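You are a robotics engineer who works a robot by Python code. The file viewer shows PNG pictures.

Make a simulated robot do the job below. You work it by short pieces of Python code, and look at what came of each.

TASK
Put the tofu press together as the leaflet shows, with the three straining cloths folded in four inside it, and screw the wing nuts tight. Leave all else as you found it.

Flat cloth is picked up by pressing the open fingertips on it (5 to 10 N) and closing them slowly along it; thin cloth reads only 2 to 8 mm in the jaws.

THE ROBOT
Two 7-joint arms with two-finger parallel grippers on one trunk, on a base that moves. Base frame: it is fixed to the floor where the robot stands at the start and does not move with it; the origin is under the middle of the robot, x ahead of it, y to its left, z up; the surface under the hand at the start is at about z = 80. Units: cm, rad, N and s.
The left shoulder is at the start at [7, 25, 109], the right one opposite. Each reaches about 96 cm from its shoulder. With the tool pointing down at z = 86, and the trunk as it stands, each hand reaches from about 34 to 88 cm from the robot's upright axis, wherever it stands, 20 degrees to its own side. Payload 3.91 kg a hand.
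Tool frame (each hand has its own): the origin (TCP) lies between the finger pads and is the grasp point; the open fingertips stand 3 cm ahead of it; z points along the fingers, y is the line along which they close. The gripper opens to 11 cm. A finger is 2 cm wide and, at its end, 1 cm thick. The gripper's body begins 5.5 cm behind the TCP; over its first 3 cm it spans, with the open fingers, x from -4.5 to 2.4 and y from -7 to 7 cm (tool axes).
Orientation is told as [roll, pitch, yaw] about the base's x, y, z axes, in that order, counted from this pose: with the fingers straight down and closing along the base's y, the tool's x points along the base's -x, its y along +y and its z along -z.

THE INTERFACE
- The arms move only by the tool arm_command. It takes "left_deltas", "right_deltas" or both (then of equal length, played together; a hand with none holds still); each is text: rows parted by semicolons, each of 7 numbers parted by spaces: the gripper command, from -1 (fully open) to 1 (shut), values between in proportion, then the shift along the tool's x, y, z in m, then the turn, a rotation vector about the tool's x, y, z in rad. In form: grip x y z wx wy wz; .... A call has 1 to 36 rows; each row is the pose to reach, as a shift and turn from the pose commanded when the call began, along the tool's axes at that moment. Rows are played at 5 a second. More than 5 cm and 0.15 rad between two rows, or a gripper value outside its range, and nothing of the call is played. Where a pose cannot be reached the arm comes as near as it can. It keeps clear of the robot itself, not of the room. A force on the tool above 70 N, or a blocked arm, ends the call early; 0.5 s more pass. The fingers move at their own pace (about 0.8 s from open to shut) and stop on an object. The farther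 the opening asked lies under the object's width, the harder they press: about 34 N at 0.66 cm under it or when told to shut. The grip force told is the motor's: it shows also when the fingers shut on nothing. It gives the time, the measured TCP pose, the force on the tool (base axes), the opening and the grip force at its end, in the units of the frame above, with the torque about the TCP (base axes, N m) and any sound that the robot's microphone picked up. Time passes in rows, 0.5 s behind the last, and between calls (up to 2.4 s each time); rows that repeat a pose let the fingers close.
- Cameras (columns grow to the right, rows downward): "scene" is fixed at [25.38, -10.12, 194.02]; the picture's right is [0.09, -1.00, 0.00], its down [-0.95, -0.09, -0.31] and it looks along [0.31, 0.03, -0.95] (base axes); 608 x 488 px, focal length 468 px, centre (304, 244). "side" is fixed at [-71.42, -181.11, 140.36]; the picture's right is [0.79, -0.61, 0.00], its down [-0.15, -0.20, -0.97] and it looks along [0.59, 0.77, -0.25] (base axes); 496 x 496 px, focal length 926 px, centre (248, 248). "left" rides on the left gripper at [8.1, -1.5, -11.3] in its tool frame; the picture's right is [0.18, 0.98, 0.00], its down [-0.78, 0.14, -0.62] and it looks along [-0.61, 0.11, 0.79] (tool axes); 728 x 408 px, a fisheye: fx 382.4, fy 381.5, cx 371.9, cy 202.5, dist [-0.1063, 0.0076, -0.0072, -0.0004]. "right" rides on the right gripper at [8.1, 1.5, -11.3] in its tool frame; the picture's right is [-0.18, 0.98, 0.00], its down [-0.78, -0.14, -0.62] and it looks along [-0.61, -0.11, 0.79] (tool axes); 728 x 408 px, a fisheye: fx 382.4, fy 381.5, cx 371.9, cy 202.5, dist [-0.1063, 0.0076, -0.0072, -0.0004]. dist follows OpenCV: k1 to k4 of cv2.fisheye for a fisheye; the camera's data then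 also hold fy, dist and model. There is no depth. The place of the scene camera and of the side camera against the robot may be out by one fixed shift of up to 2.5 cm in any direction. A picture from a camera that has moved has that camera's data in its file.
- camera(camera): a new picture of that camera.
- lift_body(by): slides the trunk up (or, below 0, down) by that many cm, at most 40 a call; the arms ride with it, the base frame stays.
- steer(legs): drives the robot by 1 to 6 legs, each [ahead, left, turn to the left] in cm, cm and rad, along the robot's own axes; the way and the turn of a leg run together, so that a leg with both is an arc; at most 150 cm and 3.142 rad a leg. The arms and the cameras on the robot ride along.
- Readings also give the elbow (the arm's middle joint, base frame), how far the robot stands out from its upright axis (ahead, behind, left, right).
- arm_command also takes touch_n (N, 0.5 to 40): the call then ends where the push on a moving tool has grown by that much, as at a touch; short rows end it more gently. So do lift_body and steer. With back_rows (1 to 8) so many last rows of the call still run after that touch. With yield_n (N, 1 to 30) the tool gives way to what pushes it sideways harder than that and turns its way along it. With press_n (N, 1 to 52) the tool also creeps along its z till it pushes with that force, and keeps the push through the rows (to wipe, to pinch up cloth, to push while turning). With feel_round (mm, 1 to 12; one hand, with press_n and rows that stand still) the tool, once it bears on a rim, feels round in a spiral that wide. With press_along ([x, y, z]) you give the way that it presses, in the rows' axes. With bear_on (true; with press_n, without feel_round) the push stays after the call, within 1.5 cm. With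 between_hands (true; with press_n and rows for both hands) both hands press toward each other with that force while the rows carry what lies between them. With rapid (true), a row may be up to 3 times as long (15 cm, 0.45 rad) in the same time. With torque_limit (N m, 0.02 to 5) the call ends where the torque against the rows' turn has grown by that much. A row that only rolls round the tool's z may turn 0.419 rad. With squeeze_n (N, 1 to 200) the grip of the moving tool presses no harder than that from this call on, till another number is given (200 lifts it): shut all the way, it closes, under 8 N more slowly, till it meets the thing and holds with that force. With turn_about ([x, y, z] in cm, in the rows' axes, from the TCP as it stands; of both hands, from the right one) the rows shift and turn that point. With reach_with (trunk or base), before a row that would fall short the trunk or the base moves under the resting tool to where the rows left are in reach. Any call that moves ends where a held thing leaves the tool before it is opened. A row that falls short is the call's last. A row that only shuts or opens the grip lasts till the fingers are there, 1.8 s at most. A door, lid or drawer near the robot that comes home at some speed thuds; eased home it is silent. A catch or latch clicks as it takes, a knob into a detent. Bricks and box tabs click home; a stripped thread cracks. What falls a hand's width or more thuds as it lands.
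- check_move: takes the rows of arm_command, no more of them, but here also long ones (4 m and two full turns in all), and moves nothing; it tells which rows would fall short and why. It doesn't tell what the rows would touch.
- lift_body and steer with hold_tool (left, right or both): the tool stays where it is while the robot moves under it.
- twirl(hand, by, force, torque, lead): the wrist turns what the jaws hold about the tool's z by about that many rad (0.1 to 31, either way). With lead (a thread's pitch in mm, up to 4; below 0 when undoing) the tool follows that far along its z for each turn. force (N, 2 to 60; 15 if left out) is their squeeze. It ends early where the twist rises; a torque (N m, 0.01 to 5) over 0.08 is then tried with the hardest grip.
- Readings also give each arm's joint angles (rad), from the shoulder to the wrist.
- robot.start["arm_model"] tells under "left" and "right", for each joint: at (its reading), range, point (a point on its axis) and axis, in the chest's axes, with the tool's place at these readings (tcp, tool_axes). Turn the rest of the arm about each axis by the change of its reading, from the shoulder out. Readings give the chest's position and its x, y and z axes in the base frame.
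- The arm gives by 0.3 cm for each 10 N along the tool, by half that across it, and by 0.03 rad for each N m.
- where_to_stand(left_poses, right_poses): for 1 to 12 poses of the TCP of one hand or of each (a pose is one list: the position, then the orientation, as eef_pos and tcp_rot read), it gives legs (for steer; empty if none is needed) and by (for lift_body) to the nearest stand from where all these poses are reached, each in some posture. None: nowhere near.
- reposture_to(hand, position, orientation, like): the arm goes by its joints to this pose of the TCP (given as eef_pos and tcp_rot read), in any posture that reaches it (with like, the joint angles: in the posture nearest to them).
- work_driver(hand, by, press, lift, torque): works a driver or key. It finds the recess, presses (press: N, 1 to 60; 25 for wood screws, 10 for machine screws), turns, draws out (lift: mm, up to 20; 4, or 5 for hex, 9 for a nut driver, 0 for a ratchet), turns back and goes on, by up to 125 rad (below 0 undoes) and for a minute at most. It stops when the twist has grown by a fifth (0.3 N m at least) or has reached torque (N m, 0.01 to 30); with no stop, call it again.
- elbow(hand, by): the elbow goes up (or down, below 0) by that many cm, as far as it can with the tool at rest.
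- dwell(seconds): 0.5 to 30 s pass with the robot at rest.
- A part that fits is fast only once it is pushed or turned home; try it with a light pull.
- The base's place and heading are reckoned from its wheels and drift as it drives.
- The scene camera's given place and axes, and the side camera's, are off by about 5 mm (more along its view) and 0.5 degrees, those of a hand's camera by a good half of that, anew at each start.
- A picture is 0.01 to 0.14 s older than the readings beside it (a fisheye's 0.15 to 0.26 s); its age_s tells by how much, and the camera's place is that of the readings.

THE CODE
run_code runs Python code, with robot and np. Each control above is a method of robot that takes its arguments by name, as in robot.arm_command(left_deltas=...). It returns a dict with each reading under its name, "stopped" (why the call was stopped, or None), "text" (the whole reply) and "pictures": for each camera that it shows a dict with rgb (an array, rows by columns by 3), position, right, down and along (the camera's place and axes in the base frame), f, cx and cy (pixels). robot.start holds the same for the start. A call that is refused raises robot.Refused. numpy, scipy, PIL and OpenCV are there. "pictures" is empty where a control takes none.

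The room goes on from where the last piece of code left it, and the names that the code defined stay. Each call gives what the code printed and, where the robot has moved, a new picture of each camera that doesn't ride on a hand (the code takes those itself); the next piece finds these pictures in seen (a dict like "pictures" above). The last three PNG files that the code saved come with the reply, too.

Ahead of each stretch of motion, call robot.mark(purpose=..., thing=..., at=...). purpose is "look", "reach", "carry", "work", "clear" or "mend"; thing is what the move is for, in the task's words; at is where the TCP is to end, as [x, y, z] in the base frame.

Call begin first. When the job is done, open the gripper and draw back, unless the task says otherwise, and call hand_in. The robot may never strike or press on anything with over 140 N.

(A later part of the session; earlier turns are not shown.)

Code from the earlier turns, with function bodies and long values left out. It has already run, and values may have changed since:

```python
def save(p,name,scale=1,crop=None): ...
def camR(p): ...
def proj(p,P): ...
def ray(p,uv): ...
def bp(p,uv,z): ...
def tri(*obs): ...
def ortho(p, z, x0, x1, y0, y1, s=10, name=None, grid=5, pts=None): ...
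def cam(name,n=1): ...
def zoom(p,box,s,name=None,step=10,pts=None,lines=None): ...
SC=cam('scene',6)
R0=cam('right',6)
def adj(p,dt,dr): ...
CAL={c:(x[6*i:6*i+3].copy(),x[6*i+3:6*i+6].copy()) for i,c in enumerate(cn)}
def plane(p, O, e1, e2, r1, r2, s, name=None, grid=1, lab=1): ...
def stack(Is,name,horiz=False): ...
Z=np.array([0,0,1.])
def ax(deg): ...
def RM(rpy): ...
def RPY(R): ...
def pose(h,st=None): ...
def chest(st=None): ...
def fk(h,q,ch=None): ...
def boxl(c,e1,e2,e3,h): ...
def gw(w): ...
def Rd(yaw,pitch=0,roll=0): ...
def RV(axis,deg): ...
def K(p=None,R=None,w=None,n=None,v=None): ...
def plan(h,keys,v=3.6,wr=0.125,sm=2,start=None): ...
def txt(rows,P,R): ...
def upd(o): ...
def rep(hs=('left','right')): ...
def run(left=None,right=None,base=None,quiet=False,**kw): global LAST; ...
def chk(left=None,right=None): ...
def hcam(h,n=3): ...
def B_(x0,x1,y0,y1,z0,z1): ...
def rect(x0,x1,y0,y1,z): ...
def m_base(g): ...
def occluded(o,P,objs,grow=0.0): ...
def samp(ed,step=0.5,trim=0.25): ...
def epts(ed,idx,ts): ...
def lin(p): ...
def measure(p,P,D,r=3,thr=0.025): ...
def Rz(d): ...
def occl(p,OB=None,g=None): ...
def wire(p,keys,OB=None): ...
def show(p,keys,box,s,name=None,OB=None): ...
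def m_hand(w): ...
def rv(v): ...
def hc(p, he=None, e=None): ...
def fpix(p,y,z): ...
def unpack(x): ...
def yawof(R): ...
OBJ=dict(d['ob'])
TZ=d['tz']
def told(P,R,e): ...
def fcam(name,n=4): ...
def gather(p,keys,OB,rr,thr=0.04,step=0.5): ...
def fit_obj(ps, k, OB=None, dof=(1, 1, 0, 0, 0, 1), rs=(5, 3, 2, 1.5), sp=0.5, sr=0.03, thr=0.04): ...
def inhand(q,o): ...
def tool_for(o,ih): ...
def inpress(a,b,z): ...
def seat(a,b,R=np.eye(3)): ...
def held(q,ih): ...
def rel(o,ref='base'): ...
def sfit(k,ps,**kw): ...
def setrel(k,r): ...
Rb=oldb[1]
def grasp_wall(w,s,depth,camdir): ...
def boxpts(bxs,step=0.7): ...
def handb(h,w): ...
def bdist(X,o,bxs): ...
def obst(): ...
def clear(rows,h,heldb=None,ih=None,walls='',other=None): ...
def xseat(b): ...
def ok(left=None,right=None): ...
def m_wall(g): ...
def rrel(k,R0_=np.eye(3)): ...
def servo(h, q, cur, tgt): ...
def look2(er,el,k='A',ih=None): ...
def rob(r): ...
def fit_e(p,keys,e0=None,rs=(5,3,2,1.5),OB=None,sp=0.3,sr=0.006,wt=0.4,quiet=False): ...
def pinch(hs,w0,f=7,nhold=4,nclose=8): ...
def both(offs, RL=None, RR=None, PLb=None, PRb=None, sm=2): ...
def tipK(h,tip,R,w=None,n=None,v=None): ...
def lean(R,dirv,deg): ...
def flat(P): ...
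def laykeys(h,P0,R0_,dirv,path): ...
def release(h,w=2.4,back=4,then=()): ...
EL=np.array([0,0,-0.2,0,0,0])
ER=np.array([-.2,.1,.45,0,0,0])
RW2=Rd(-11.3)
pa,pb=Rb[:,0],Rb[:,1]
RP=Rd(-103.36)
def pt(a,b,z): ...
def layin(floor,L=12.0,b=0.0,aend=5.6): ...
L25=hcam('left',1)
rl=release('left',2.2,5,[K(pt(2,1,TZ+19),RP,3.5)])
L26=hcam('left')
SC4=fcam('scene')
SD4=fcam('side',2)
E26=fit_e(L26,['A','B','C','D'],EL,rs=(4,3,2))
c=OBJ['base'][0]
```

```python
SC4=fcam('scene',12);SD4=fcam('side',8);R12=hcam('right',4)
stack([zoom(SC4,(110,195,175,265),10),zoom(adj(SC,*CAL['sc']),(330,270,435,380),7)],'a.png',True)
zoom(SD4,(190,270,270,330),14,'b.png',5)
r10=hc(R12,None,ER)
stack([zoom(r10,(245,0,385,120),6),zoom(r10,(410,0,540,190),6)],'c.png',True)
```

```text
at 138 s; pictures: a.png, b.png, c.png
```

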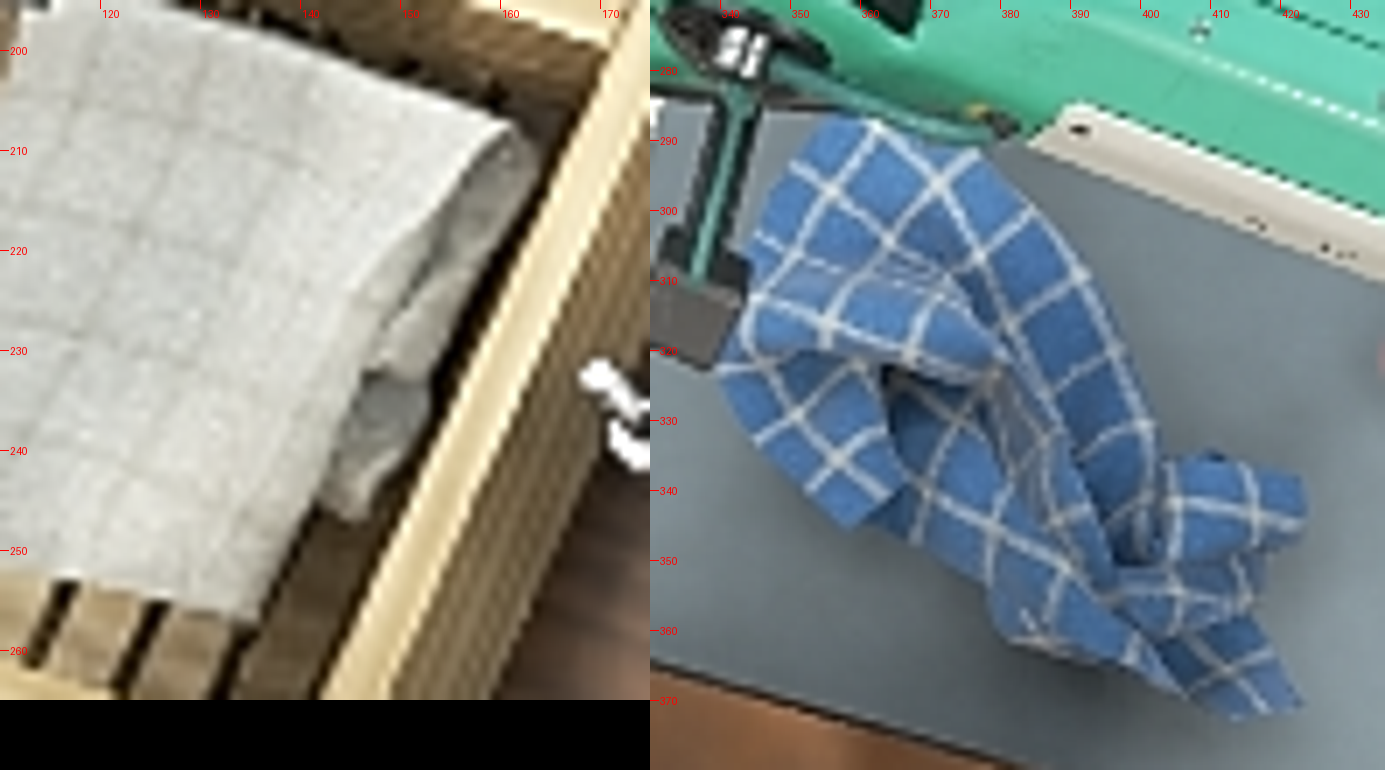

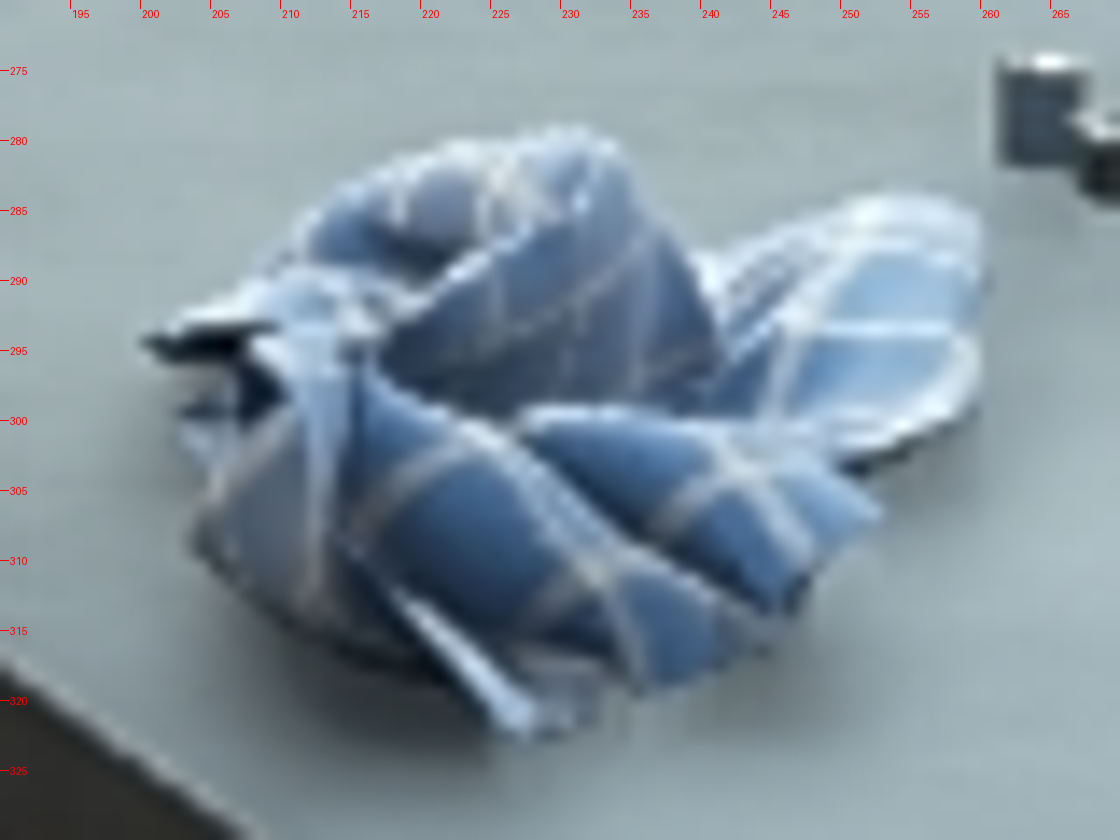

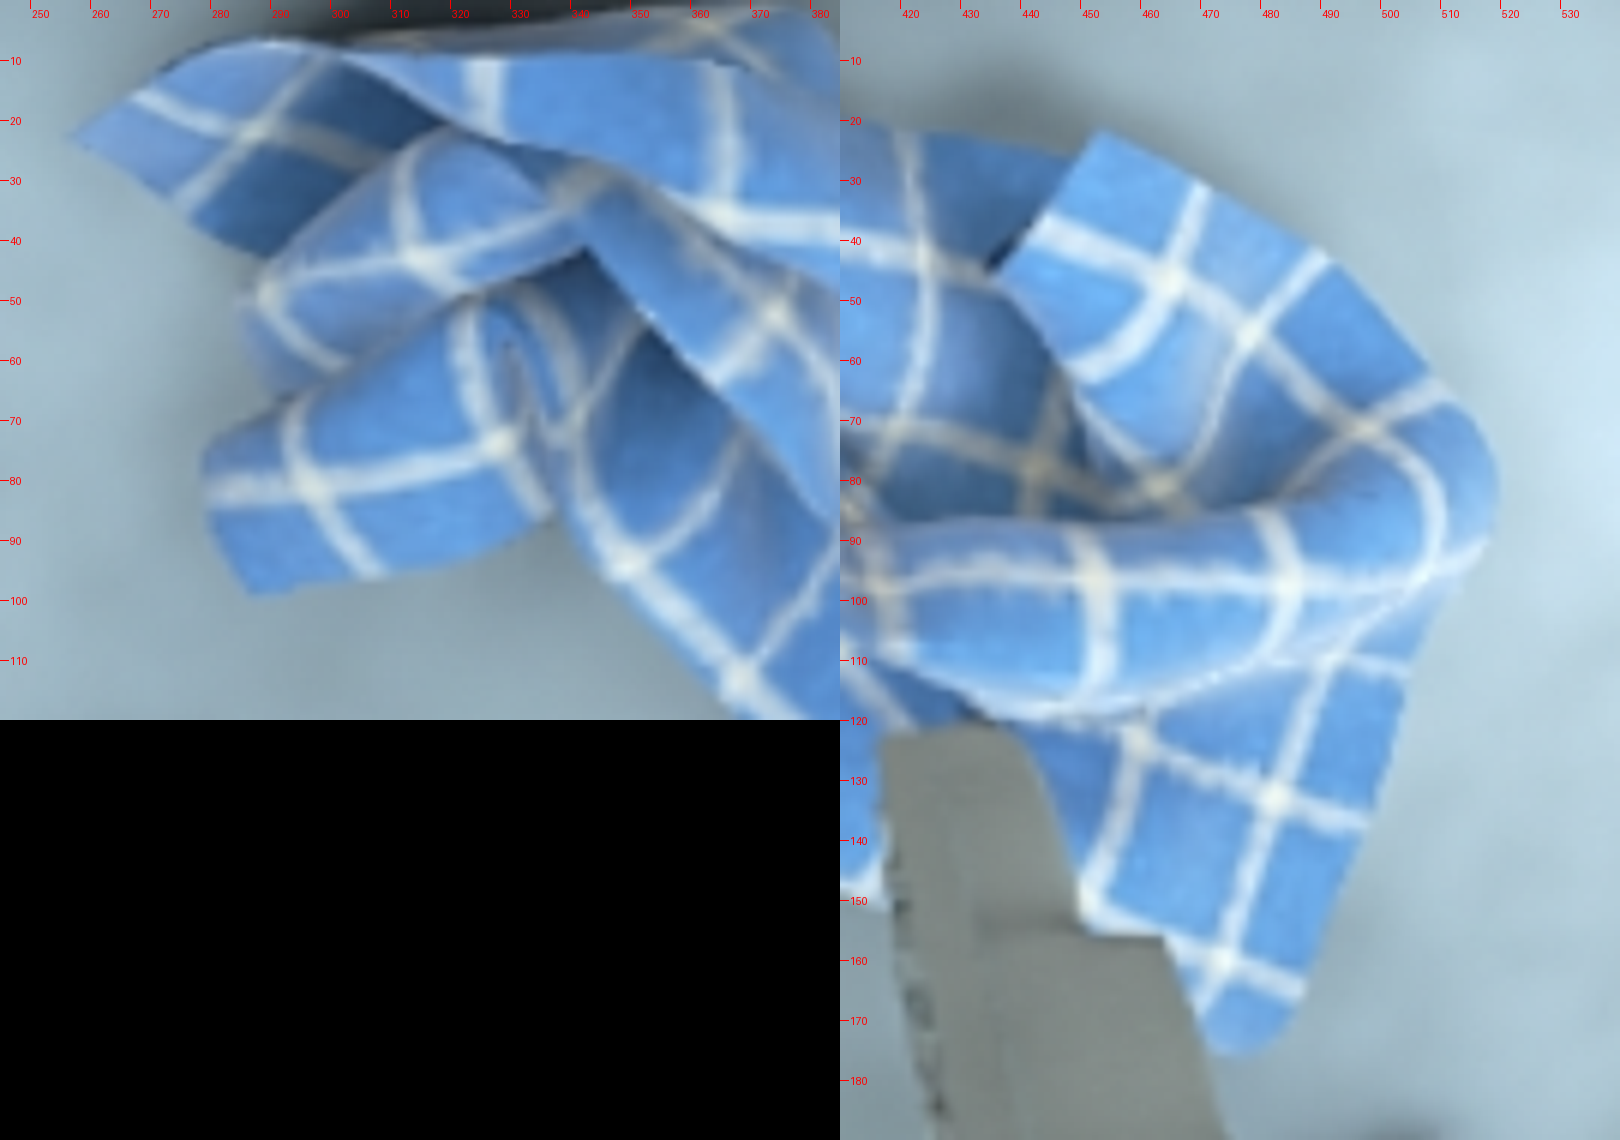

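```python
r0=hc(R0,None,np.array([-0.02,0.04,0.45,*np.radians([-0.24,-0.19,0.1])]));sc0=adj(SC,*CAL['sc'])
T={'P1x':[(r10,(474,160)),(r0,(311,95)),(sc0,(361.5,287.5))],
'P1x2':[(r10,(482.5,133)),(r0,(322,67)),(sc0,(355.8,297))],
'P1x3':[(r10,(451,152)),(r0,(283,83)),(sc0,(371,296.5))],
'P1x4':[(r10,(459.5,124)),(r0,(296,57)),(sc0,(364.3,304))],
'P1':[(r10,(477,176)),(r0,(320,114))],
'crest':[(r10,(509,95)),(r0,(337,22)),(sc0,(344.3,313.5))],
'P2':[(r10,(453.5,21.5)),(sc0,(358.5,345.3))],
'P2x':[(r10,(465,47)),(sc0,(356.8,335.3))],
'P3':[(r10,(287,99.5)),(r0,(147,42.5)),(sc0,(423,338)),(SD4,(253,307))],
'P3x':[(r10,(296.5,81)),(r0,(152,25.5)),(sc0,(416,343)),(SD4,(242.5,303.7))],
'P3x2':[(r10,(328.5,74)),(r0,(174,16)),(sc0,(405,342.5))],
'P3v':[(r10,(279,81.5)),(sc0,(423.5,344.5)),(SD4,(248,310))],
'mid':[(r10,(314.5,43)),(sc0,(405,355.3)),(SD4,(223.5,301.3))],
'mid2':[(r10,(289.5,49)),(sc0,(415,356)),(SD4,(232.5,310.5))],
'P4':[(r10,(256.5,22.5)),(sc0,(423.5,371))],
'P4x':[(r10,(287.5,22)),(sc0,(412,365.5))]}
BP={}
for k,v in T.items(): BP[k],e=tri(*v);print(k,BP[k],e)
```

```text
P1x [ 50.96 -23.14  81.58] [0.24, 0.27, 0.18]
P1x2 [ 48.68 -21.78  80.68] [0.26, 0.15, 0.12]
P1x3 [ 48.81 -25.3   82.53] [0.16, 0.11, 0.05]
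P1x4 [ 47.08 -23.91  80.85] [0.24, 0.11, 0.13]
P1 [ 53.07 -22.99  81.34] [0.19, 0.19]
crest [ 44.13 -19.16  82.8 ] [0.22, 0.28, 0.07]
P2 [ 36.68 -22.8   82.93] [0.21, 0.21]
P2x [ 39.05 -22.3   82.7 ] [0.16, 0.16]
P3 [ 39.85 -37.89  82.65] [0.24, 0.19, 0.15, 0.1]
P3x [ 38.39 -36.24  83.25] [0.25, 0.2, 0.16, 0.09]
P3x2 [ 38.55 -33.67  82.98] [0.19, 0.2, 0.1]
P3v [ 38.24 -38.07  82.31] [0.33, 0.27, 0.07]
mid [ 35.41 -33.61  83.69] [0.04, 0.07, 0.03]
mid2 [ 35.61 -36.18  82.27] [0.21, 0.1, 0.12]
P4 [ 32.56 -39.27  78.22] [0.12, 0.12]
P4x [ 33.82 -36.97  76.15] [0.08, 0.08]
at 138 s; pictures: none, as the robot has not moved
```

```python
RB1=Rd(-81.5);g1=np.array([49.7,-23.5,0])+[0.2,-0.1,0]
rr_=plan('right',[tipK('right',g1+[-1,-.5,8],RB1,4.0),tipK('right',g1+[0,0,3.5],RB1,n=2),tipK('right',g1+[0,0,0.7],RB1,n=2)],wr=0.135)
assert ok(right=rr_)
robot.mark(purpose='reach',thing='blue straining cloth, far corner',at=[49.9,-23.6,83.0])
run(right=rr_)
R13=hcam('right',1)
pinch(['right'],4.0,7,4,7)
R14=hcam('right',1)
stack([zoom(R13,(150,0,600,280),1.8,None,0),zoom(R14,(150,0,600,280),1.8,None,0)],'a.png',True)
```

```text
["right joints allow a turn about the tool's z of: [3.491, -2.269]"]
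t 142.3 rows 16
right p [ 49.98 -23.71  83.67] rpy [  0.2  -0.1 -81.3] F [0.0, -0.2, 0.0] T [0.02, 0.01, 0.0] w 3.98 gf 0.1 q [ 1.91  0.85 -2.17  2.07 -1.53  1.17 -0.58]
["right joints allow a turn about the tool's z of: [3.491, -2.269]"]
t 146.5 rows 13
right p [ 50.04 -23.65  82.88] rpy [  0.3   0.1 -81.2] F [-0.1, 0.1, 6.6] T [0.05, 0.08, 0.01] w 0.18 gf 34.5 q [ 1.89  0.85 -2.17  2.06 -1.55  1.16 -0.58]
at 147 s; pictures: scene, side, a.png
```

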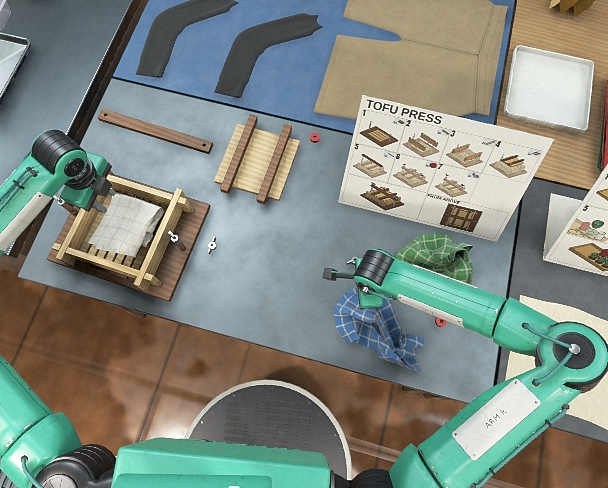

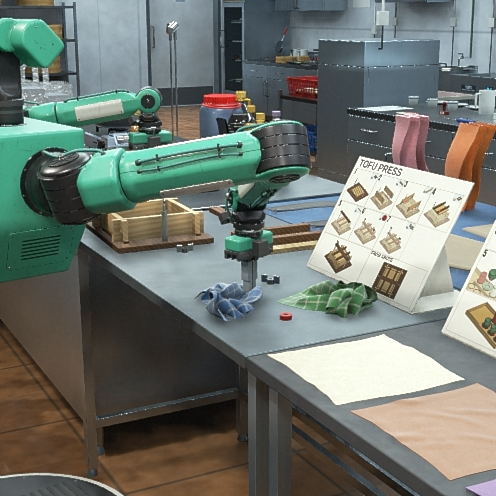

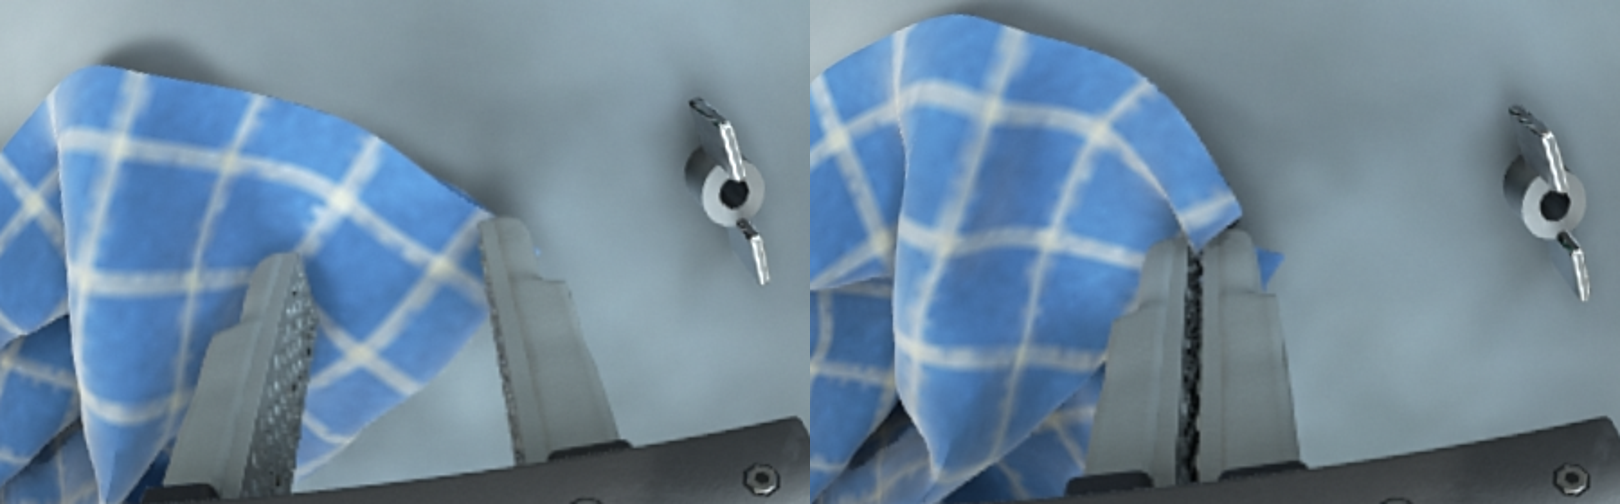

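```python
Y=np.array([0,1.,0]);X=np.array([1.,0,0])
rr_=plan('right',[tipK('right',[49.9,-23.6,3],RB1,n=1.5),tipK('right',[48,-23,17],RB1,n=5),tipK('right',[48,-17,30],Rd(-88),n=5),tipK('right',[49,-7,35],Rd(-95),n=5)])
RLg=lean(Rd(-95),ax(-5)[1],50)
rl=plan('left',[K(n=6),K([56,30,103],lean(Rd(-98),Y,25),n=5),K([50,17,101],RLg,5,n=5.5)])
clear(rl,'left',walls='ABCD',other=rr_);assert ok(rl,rr_)
robot.mark(purpose='work',thing='blue straining cloth: lift it open by a corner',at=[49,-7,118])
run(left=rl,right=rr_)
L27=hcam('left',2);R15=hcam('right',1);SD4=fcam('side',2);SC4=fcam('scene',2)
stack([zoom(L27,(100,0,640,300),1.8,None,20),zoom(R15,(200,0,560,300),1.8,None,20)],'a.png',True)
stack([zoom(SD4,(150,130,290,300),5),zoom(SC4,(220,190,380,340),5)],'b.png',True)
```

```text
{'hand-posts': (4.5, 14)}
["left joints allow a turn about the tool's z of: [2.269, -4.363]", "right joints allow a turn about the tool's z of: [3.84, -2.967]"]
t 151.5 rows 19
left p [ 50.05  16.93 101.13] rpy [ -0.3 -49.9 -95. ] F [0.7, -0.5, 0.1] T [0.05, 0.05, -0.08] w 4.9 gf 0.0 q [ 1.44  1.07 -1.29  2.01  2.19 -1.11 -0.83]
right p [ 48.91  -6.86 117.47] rpy [  0.   -0.1 -94.8] F [0.1, -0.4, -0.1] T [0.06, 0.02, 0.03] w 0.18 gf 34.2 q [ 2.36  0.45 -1.83  1.74 -0.87  1.58 -0.29]
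at 153 s; pictures: scene, side, a.png, b.png
```

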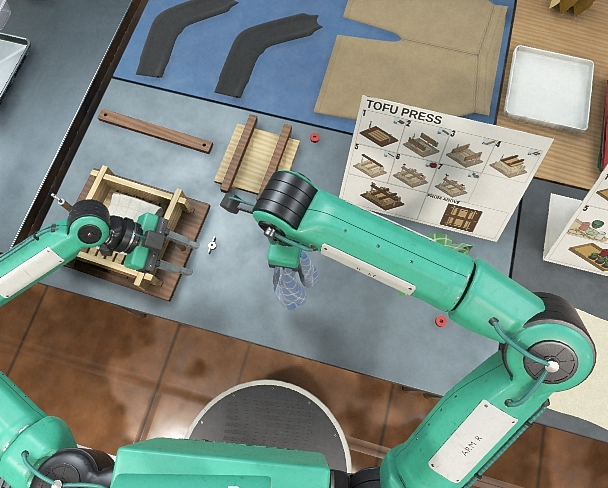

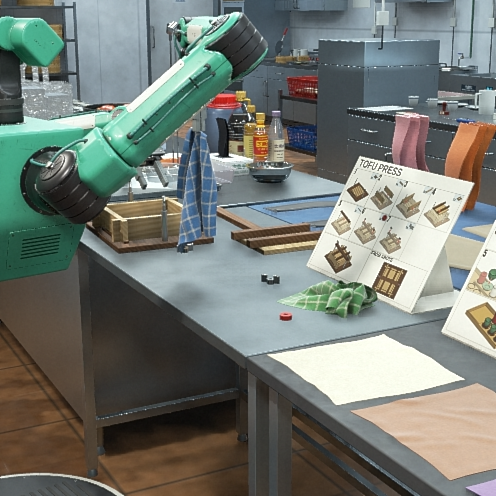

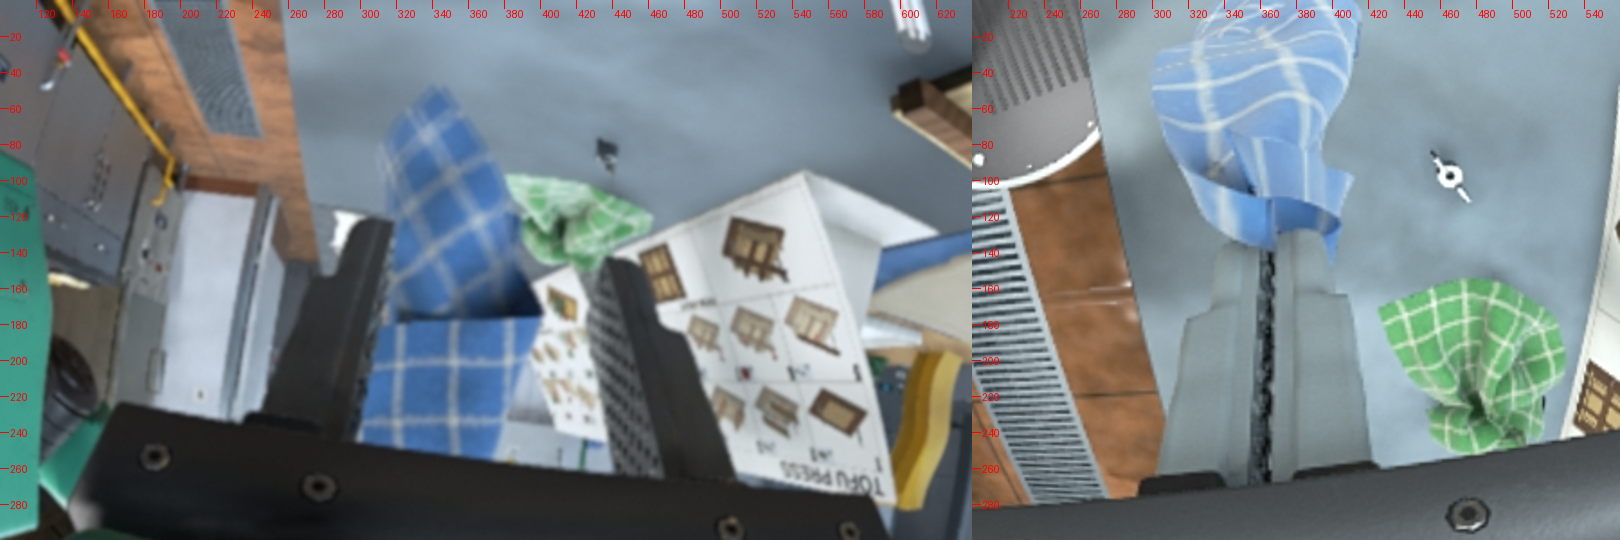

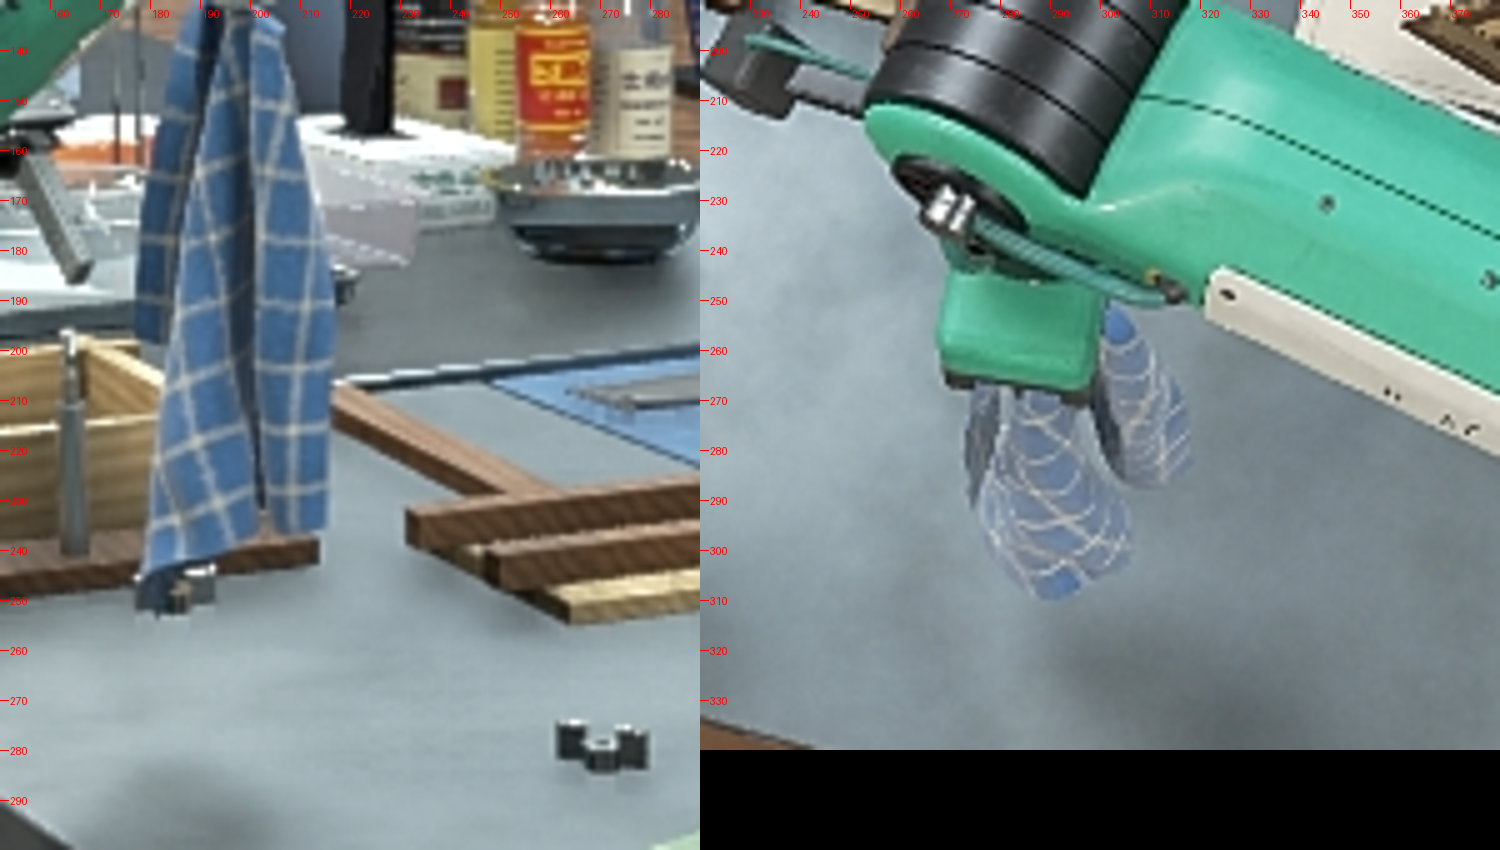

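```python
L27=hcam('left',2);R15=hcam('right',1);SD4=fcam('side',3);SC4=fcam('scene',3)
l27=hc(L27,None,EL)
stack([zoom(l27,(270,30,450,280),3.5,None,10),zoom(SD4,(160,120,230,260),6.2),zoom(SC4,(255,235,335,320),8)],'a.png',True)
print(robot.dwell.__doc__ if hasattr(robot.dwell,'__doc__') else '')
```

```text
None
at 153 s; pictures: a.png
```

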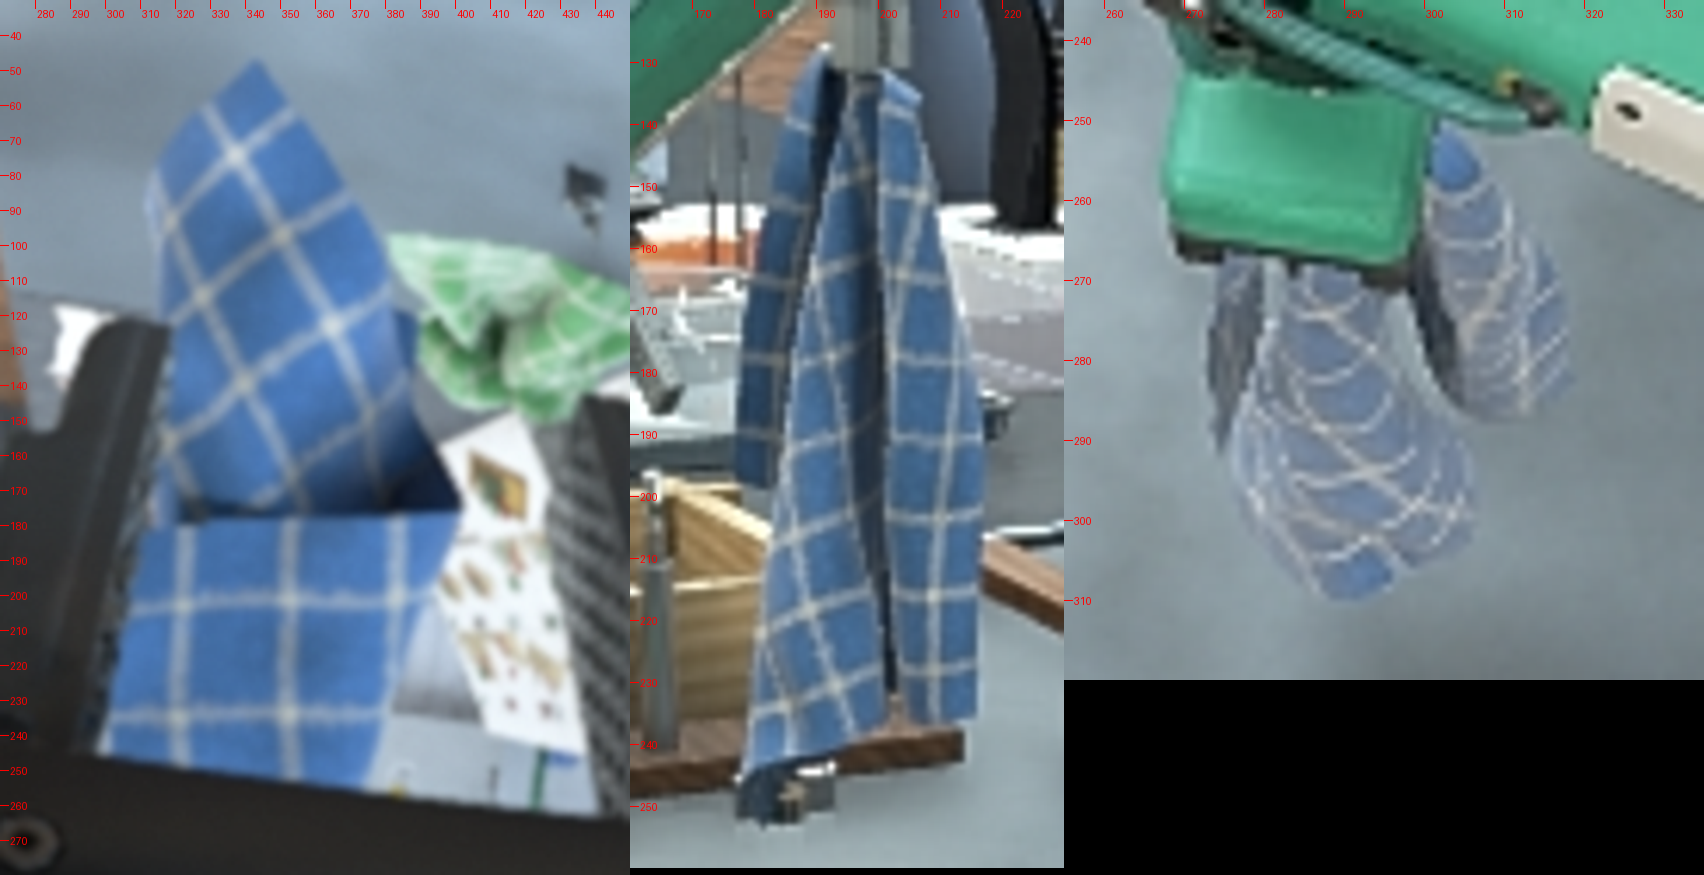

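```python
P2,e=tri((l27,(309,181)),(SD4,(177,198)),(SC4,(274.5,292)));print(P2,e)
print(tri((l27,(343,46)),(SD4,(182,253))))
# the flap's other end lies on the left camera's ray at about the same height
for z in(P2[2]-.5,P2[2],P2[2]+.5):
    F2=bp(l27,(402,175),z);print(F2,proj(SC4,F2),proj(SD4,F2))
print(tri((l27,(322.5,203)),(SD4,(178.5,190))))
```

```text
[44.47 -3.25 99.38] [0.07, 0.06, 0.05]
(array([45.63, -2.73, 85.83]), [0.19, 0.19])
[51.9   6.63 98.88] [232.51 254.3 ] [180.24 190.37]
[51.56 10.45 99.38] [214.21 253.69] [170.49 186.3 ]
[51.21 14.26 99.88] [195.74 253.08] [160.96 182.33]
(array([ 46.16,  -1.47, 101.03]), [0.17, 0.17])
at 153 s; pictures: none, as the robot has not moved
```

```python
PR0,RR0=pose('right');c0=PR0+ER[:3]
P2n=c0+Rz(-55)@(P2-c0);dd=np.array([np.sin(np.radians(37)),-np.cos(np.radians(37)),0])
RLg=lean(Rd(-53),-dd,80);pre=P2n+[0,0,1.6+0.2]-9*RLg[:,2];print(P2n,pre)
rr_=plan('right',[K(PR0,Rz(-55)@RR0,n=10)],sm=3);rl=plan('left',[K(pre+[1,3,0],lean(Rd(-62),-dd,70),3,n=7),K(pre,RLg,2.6,n=3)],sm=3)
clear(rl,'left',walls='ABCD',other=rr_);assert ok(rl,rr_)
robot.mark(purpose='reach',thing='blue straining cloth, second corner',at=(P2n+[0,0,1.6]).round(1).tolist())
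run(left=rl,right=rr_)
```

```text
[49.15 -1.27 99.38] [ 43.82   5.81 102.75]
{}
left hand would fall short: row 9, 10, 11, 12, 13 (row 9: joint 4 at its end (1 is at the shoulder); short by 0.6 cm and 0.035 rad; the last pose is in reach with the trunk moved by 10.0 cm; with reach_with the robot looks for a place from which the rows are in reach)
Traceback (most recent call last):
  File "code66", line 6, in <module>
    clear(rl,'left',walls='ABCD',other=rr_);assert ok(rl,rr_)
                                                   ~~^^^^^^^^
AssertionError
at 153 s; pictures: scene, side
```

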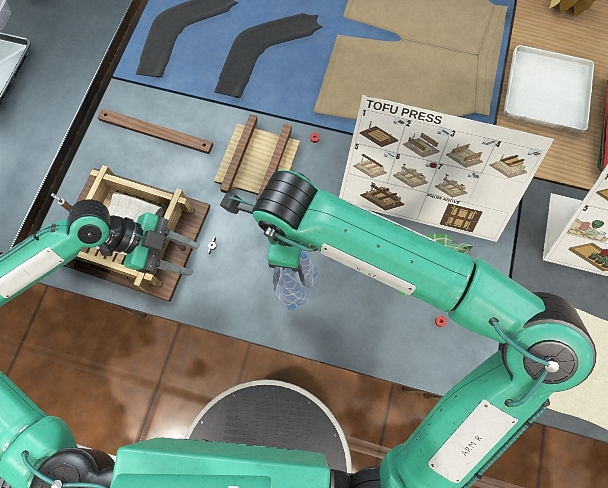

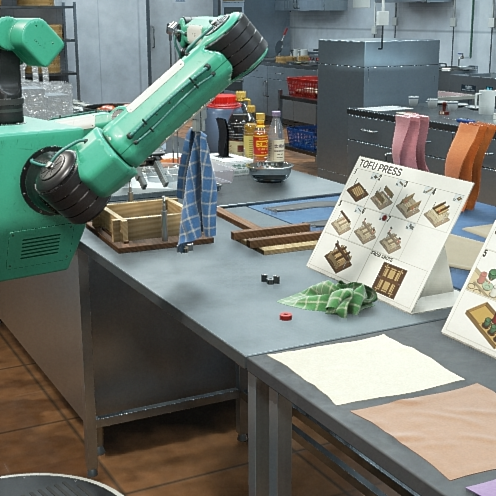

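```python
L28=hcam('left',2);SD4=fcam('side',3);SC4=fcam('scene',3)
l28=hc(L28,None,EL)
stack([zoom(l28,(270,0,480,280),3,None,10,pts=[P2n]),zoom(SD4,(150,120,240,260),6,pts=[P2n]),zoom(SC4,(225,225,325,320),7,pts=[P2n])],'a.png',True)
```

```text
at 153 s; pictures: a.png
```

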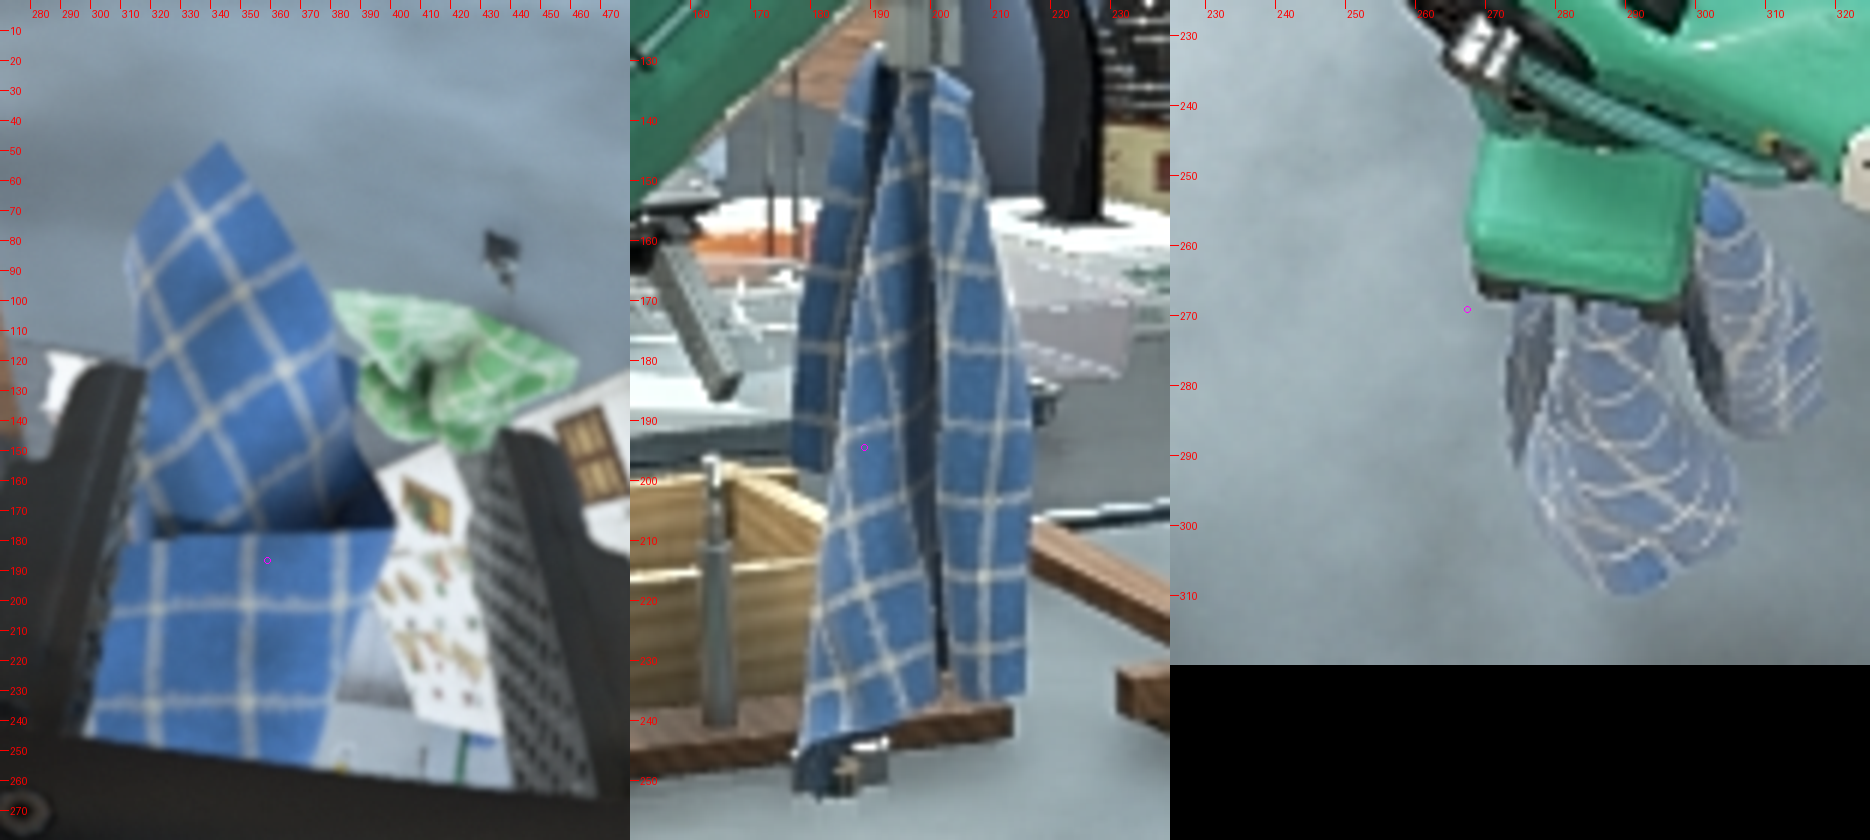

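```python
sh=np.array([5,-1.5,0]);th=-76
P2n=c0+sh+Rz(th)@(P2-c0);an=16;dd=np.array([np.sin(np.radians(an)),-np.cos(np.radians(an)),0])
RLg=lean(Rd(-90+an),-dd,80);pre=P2n+[0,0,1.6+0.2]-9*RLg[:,2];print(P2n,pre)
rr_=plan('right',[K(PR0+sh,Rz(th)@RR0,n=12)],sm=3);rl=plan('left',[K(pre+[0,3,0],lean(Rd(-82),-dd,70),3,n=9),K(pre,RLg,2.6,n=3)],sm=3)
clear(rl,'left',walls='ABCD',other=rr_);assert ok(rl,rr_)
robot.mark(purpose='reach',thing='blue straining cloth, second corner',at=(P2n+[0,0,1.6]).round(1).tolist())
run(left=rl,right=rr_)
L28=hcam('left',1)
L28=hcam('left',2);SD4=fcam('side',3);SC4=fcam('scene',3)
l28=hc(L28,None,EL)
stack([zoom(l28,(270,0,480,280),3,None,10,pts=[P2n]),zoom(SD4,(170,120,260,260),6,pts=[P2n]),zoom(SC4,(235,205,335,300),7,pts=[P2n])],'a.png',True)
```

```text
[56.09 -3.29 99.38] [ 53.65   5.23 102.75]
{'hand-posts': (4.7, 9)}
["left joints allow a turn about the tool's z of: [2.618, -4.189]", "right joints allow a turn about the tool's z of: [2.443, -4.014]"]
t 156.5 rows 15
left p [ 53.67   5.28 102.66] rpy [ -1.2 -80.3 -72.9] F [0.7, 0.4, 0.0] T [-0.01, -0.02, -0.13] w 2.56 gf 0.0 q [ 1.31  0.94 -1.34  2.12  1.93 -0.3  -0.48]
right p [ 53.9   -8.46 117.45] rpy [   0.1   -0.1 -171.2] F [0.2, -0.2, -0.2] T [0.02, 0.04, 0.03] w 0.18 gf 33.7 q [ 2.49  0.37 -2.12  1.6  -0.73  1.48  0.79]
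at 157 s; pictures: scene, side, a.png
```

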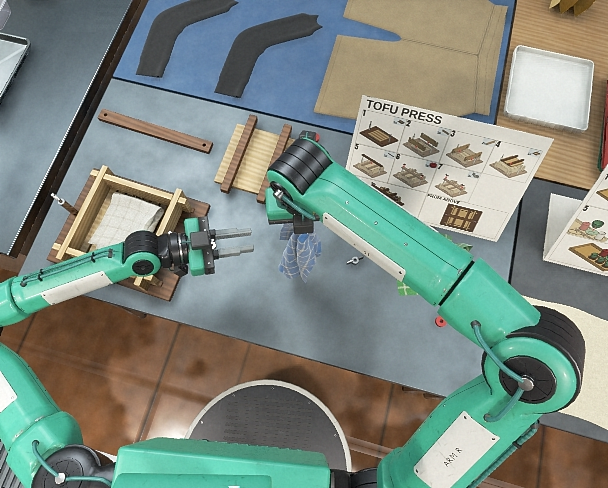

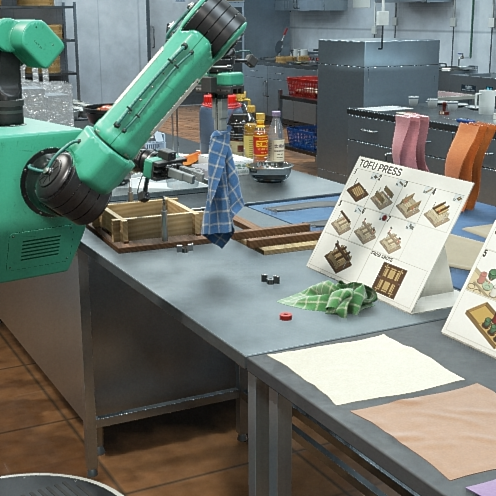

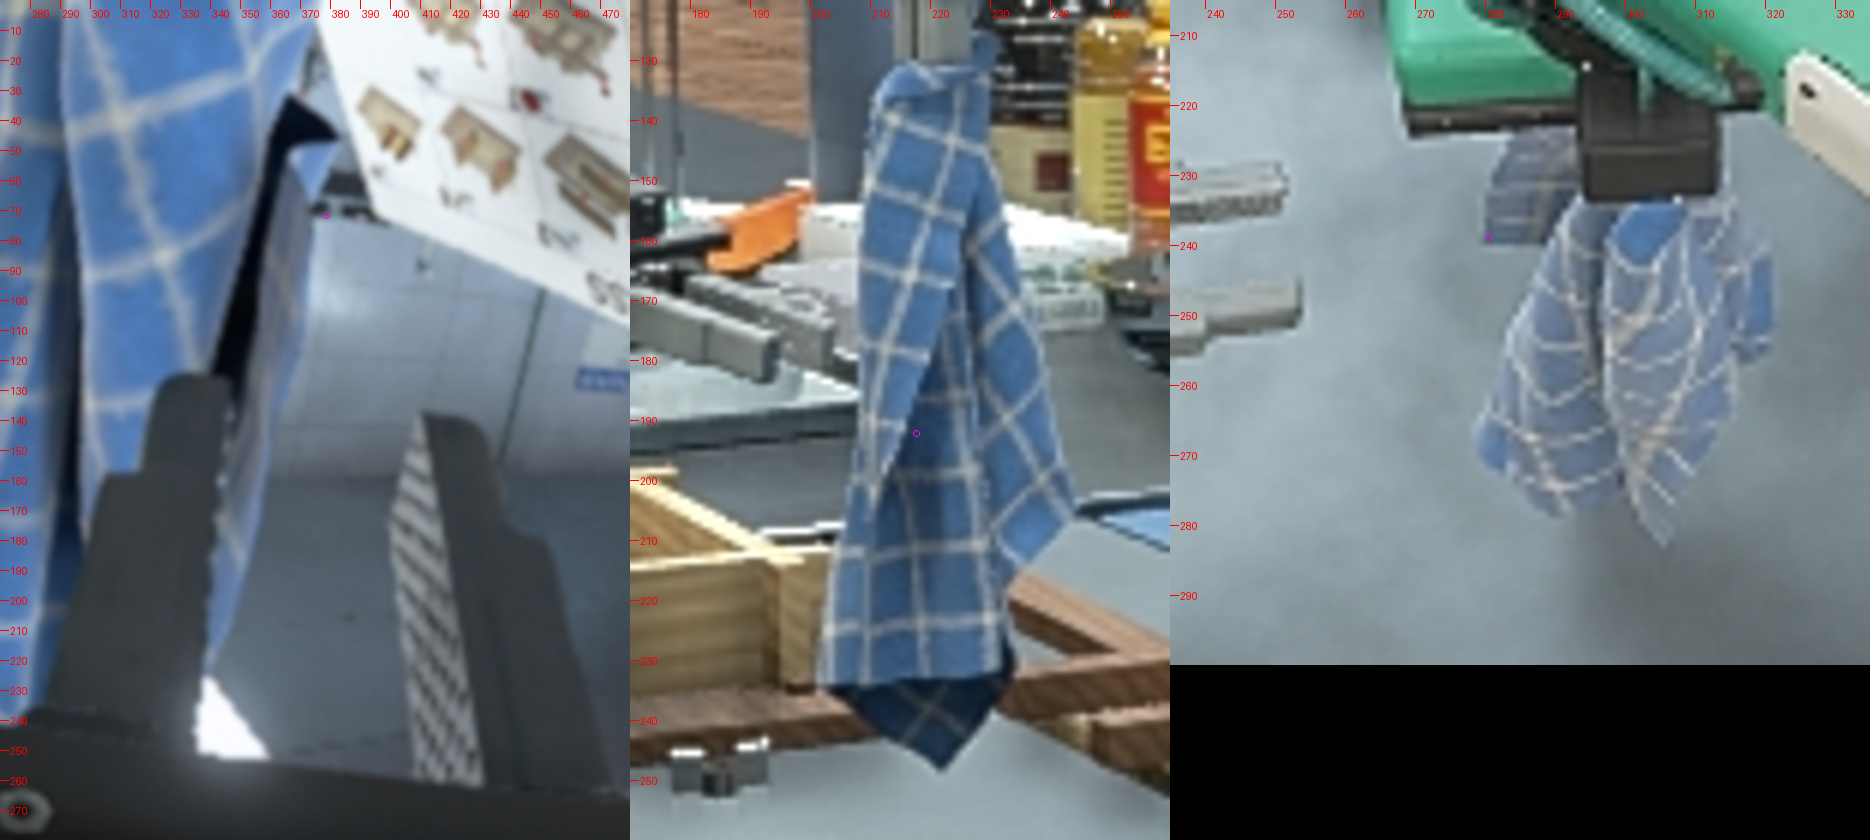

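```python
pts=[bp(SC4,(279.8,239.7),z) for z in(98.5,99.4,100.3)];Pt,Rt=l28['tcp']
for p in pts:print(p,proj(l28,p),Rt.T@(p-Pt))
for uv in[(363,50),(373,70)]:
    p,e=tri((l28,uv),(SC4,(279.8,239.7)));print(uv,p,e,Rt.T@(p-Pt))
im=dict(l28);im['rgb']=(255*(l28['rgb']/255.)**0.6).astype(np.uint8)
zoom(im,(310,10,420,160),7,'a.png',10,pts=pts)
```

```text
[56.19 -3.09 98.5 ] [384.38  58.27] [2.44 0.14 9.28]
[55.89 -3.17 99.4 ] [376.07  72.18] [ 1.55 -0.17  9.13]
[ 55.6   -3.25 100.3 ] [367.86  86.14] [ 0.66 -0.48  8.97]
(363, 50) [55.57 -3.3  98.44] [0.64, 0.64] [ 2.49 -0.52  9.32]
(373, 70) [55.81 -3.21 99.34] [0.11, 0.11] [ 1.61 -0.26  9.15]
at 157 s; pictures: a.png
```

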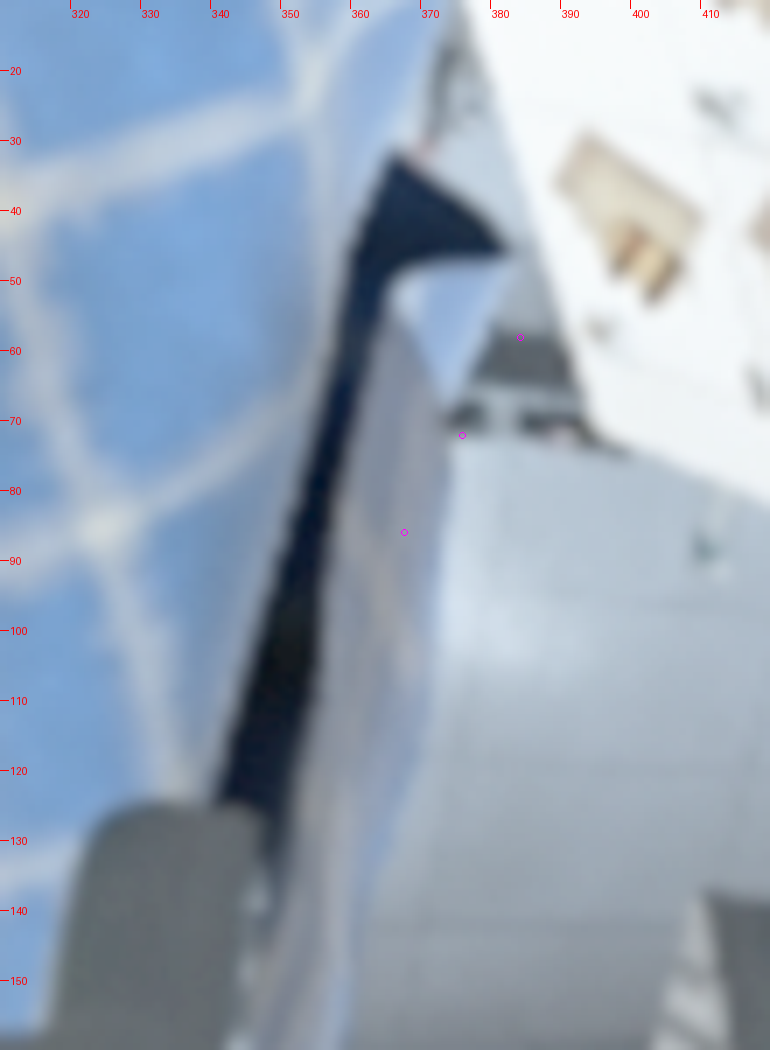

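```python
P,R=pose('left');P1=P+R@np.array([0.1,0.25,8.7])
run(left=plan('left',[K(P+R@np.array([0,0.25,4.5]),w=2.5,v=2.5),K(P1,v=1.6)])+[(P1,R,1.0)]*3)
L29=hcam('left',1);SC4=fcam('scene',2)
stack([zoom(L29,(230,0,520,280),2.5,None,0),zoom(SC4,(235,205,335,300),7)],'a.png',True)
```

```text
["left joints allow a turn about the tool's z of: [6.283, -3.142]"]
t 160.2 rows 10
left p [ 56.22  -2.9  101.18] rpy [ -1.9 -80.2 -72.2] F [0.6, 0.7, -0.4] T [-0.06, -0.03, -0.11] w 0.18 gf 33.8 q [ 1.46  0.72 -1.56  2.    1.57 -0.15 -0.1 ]
at 161 s; pictures: scene, side, a.png
```

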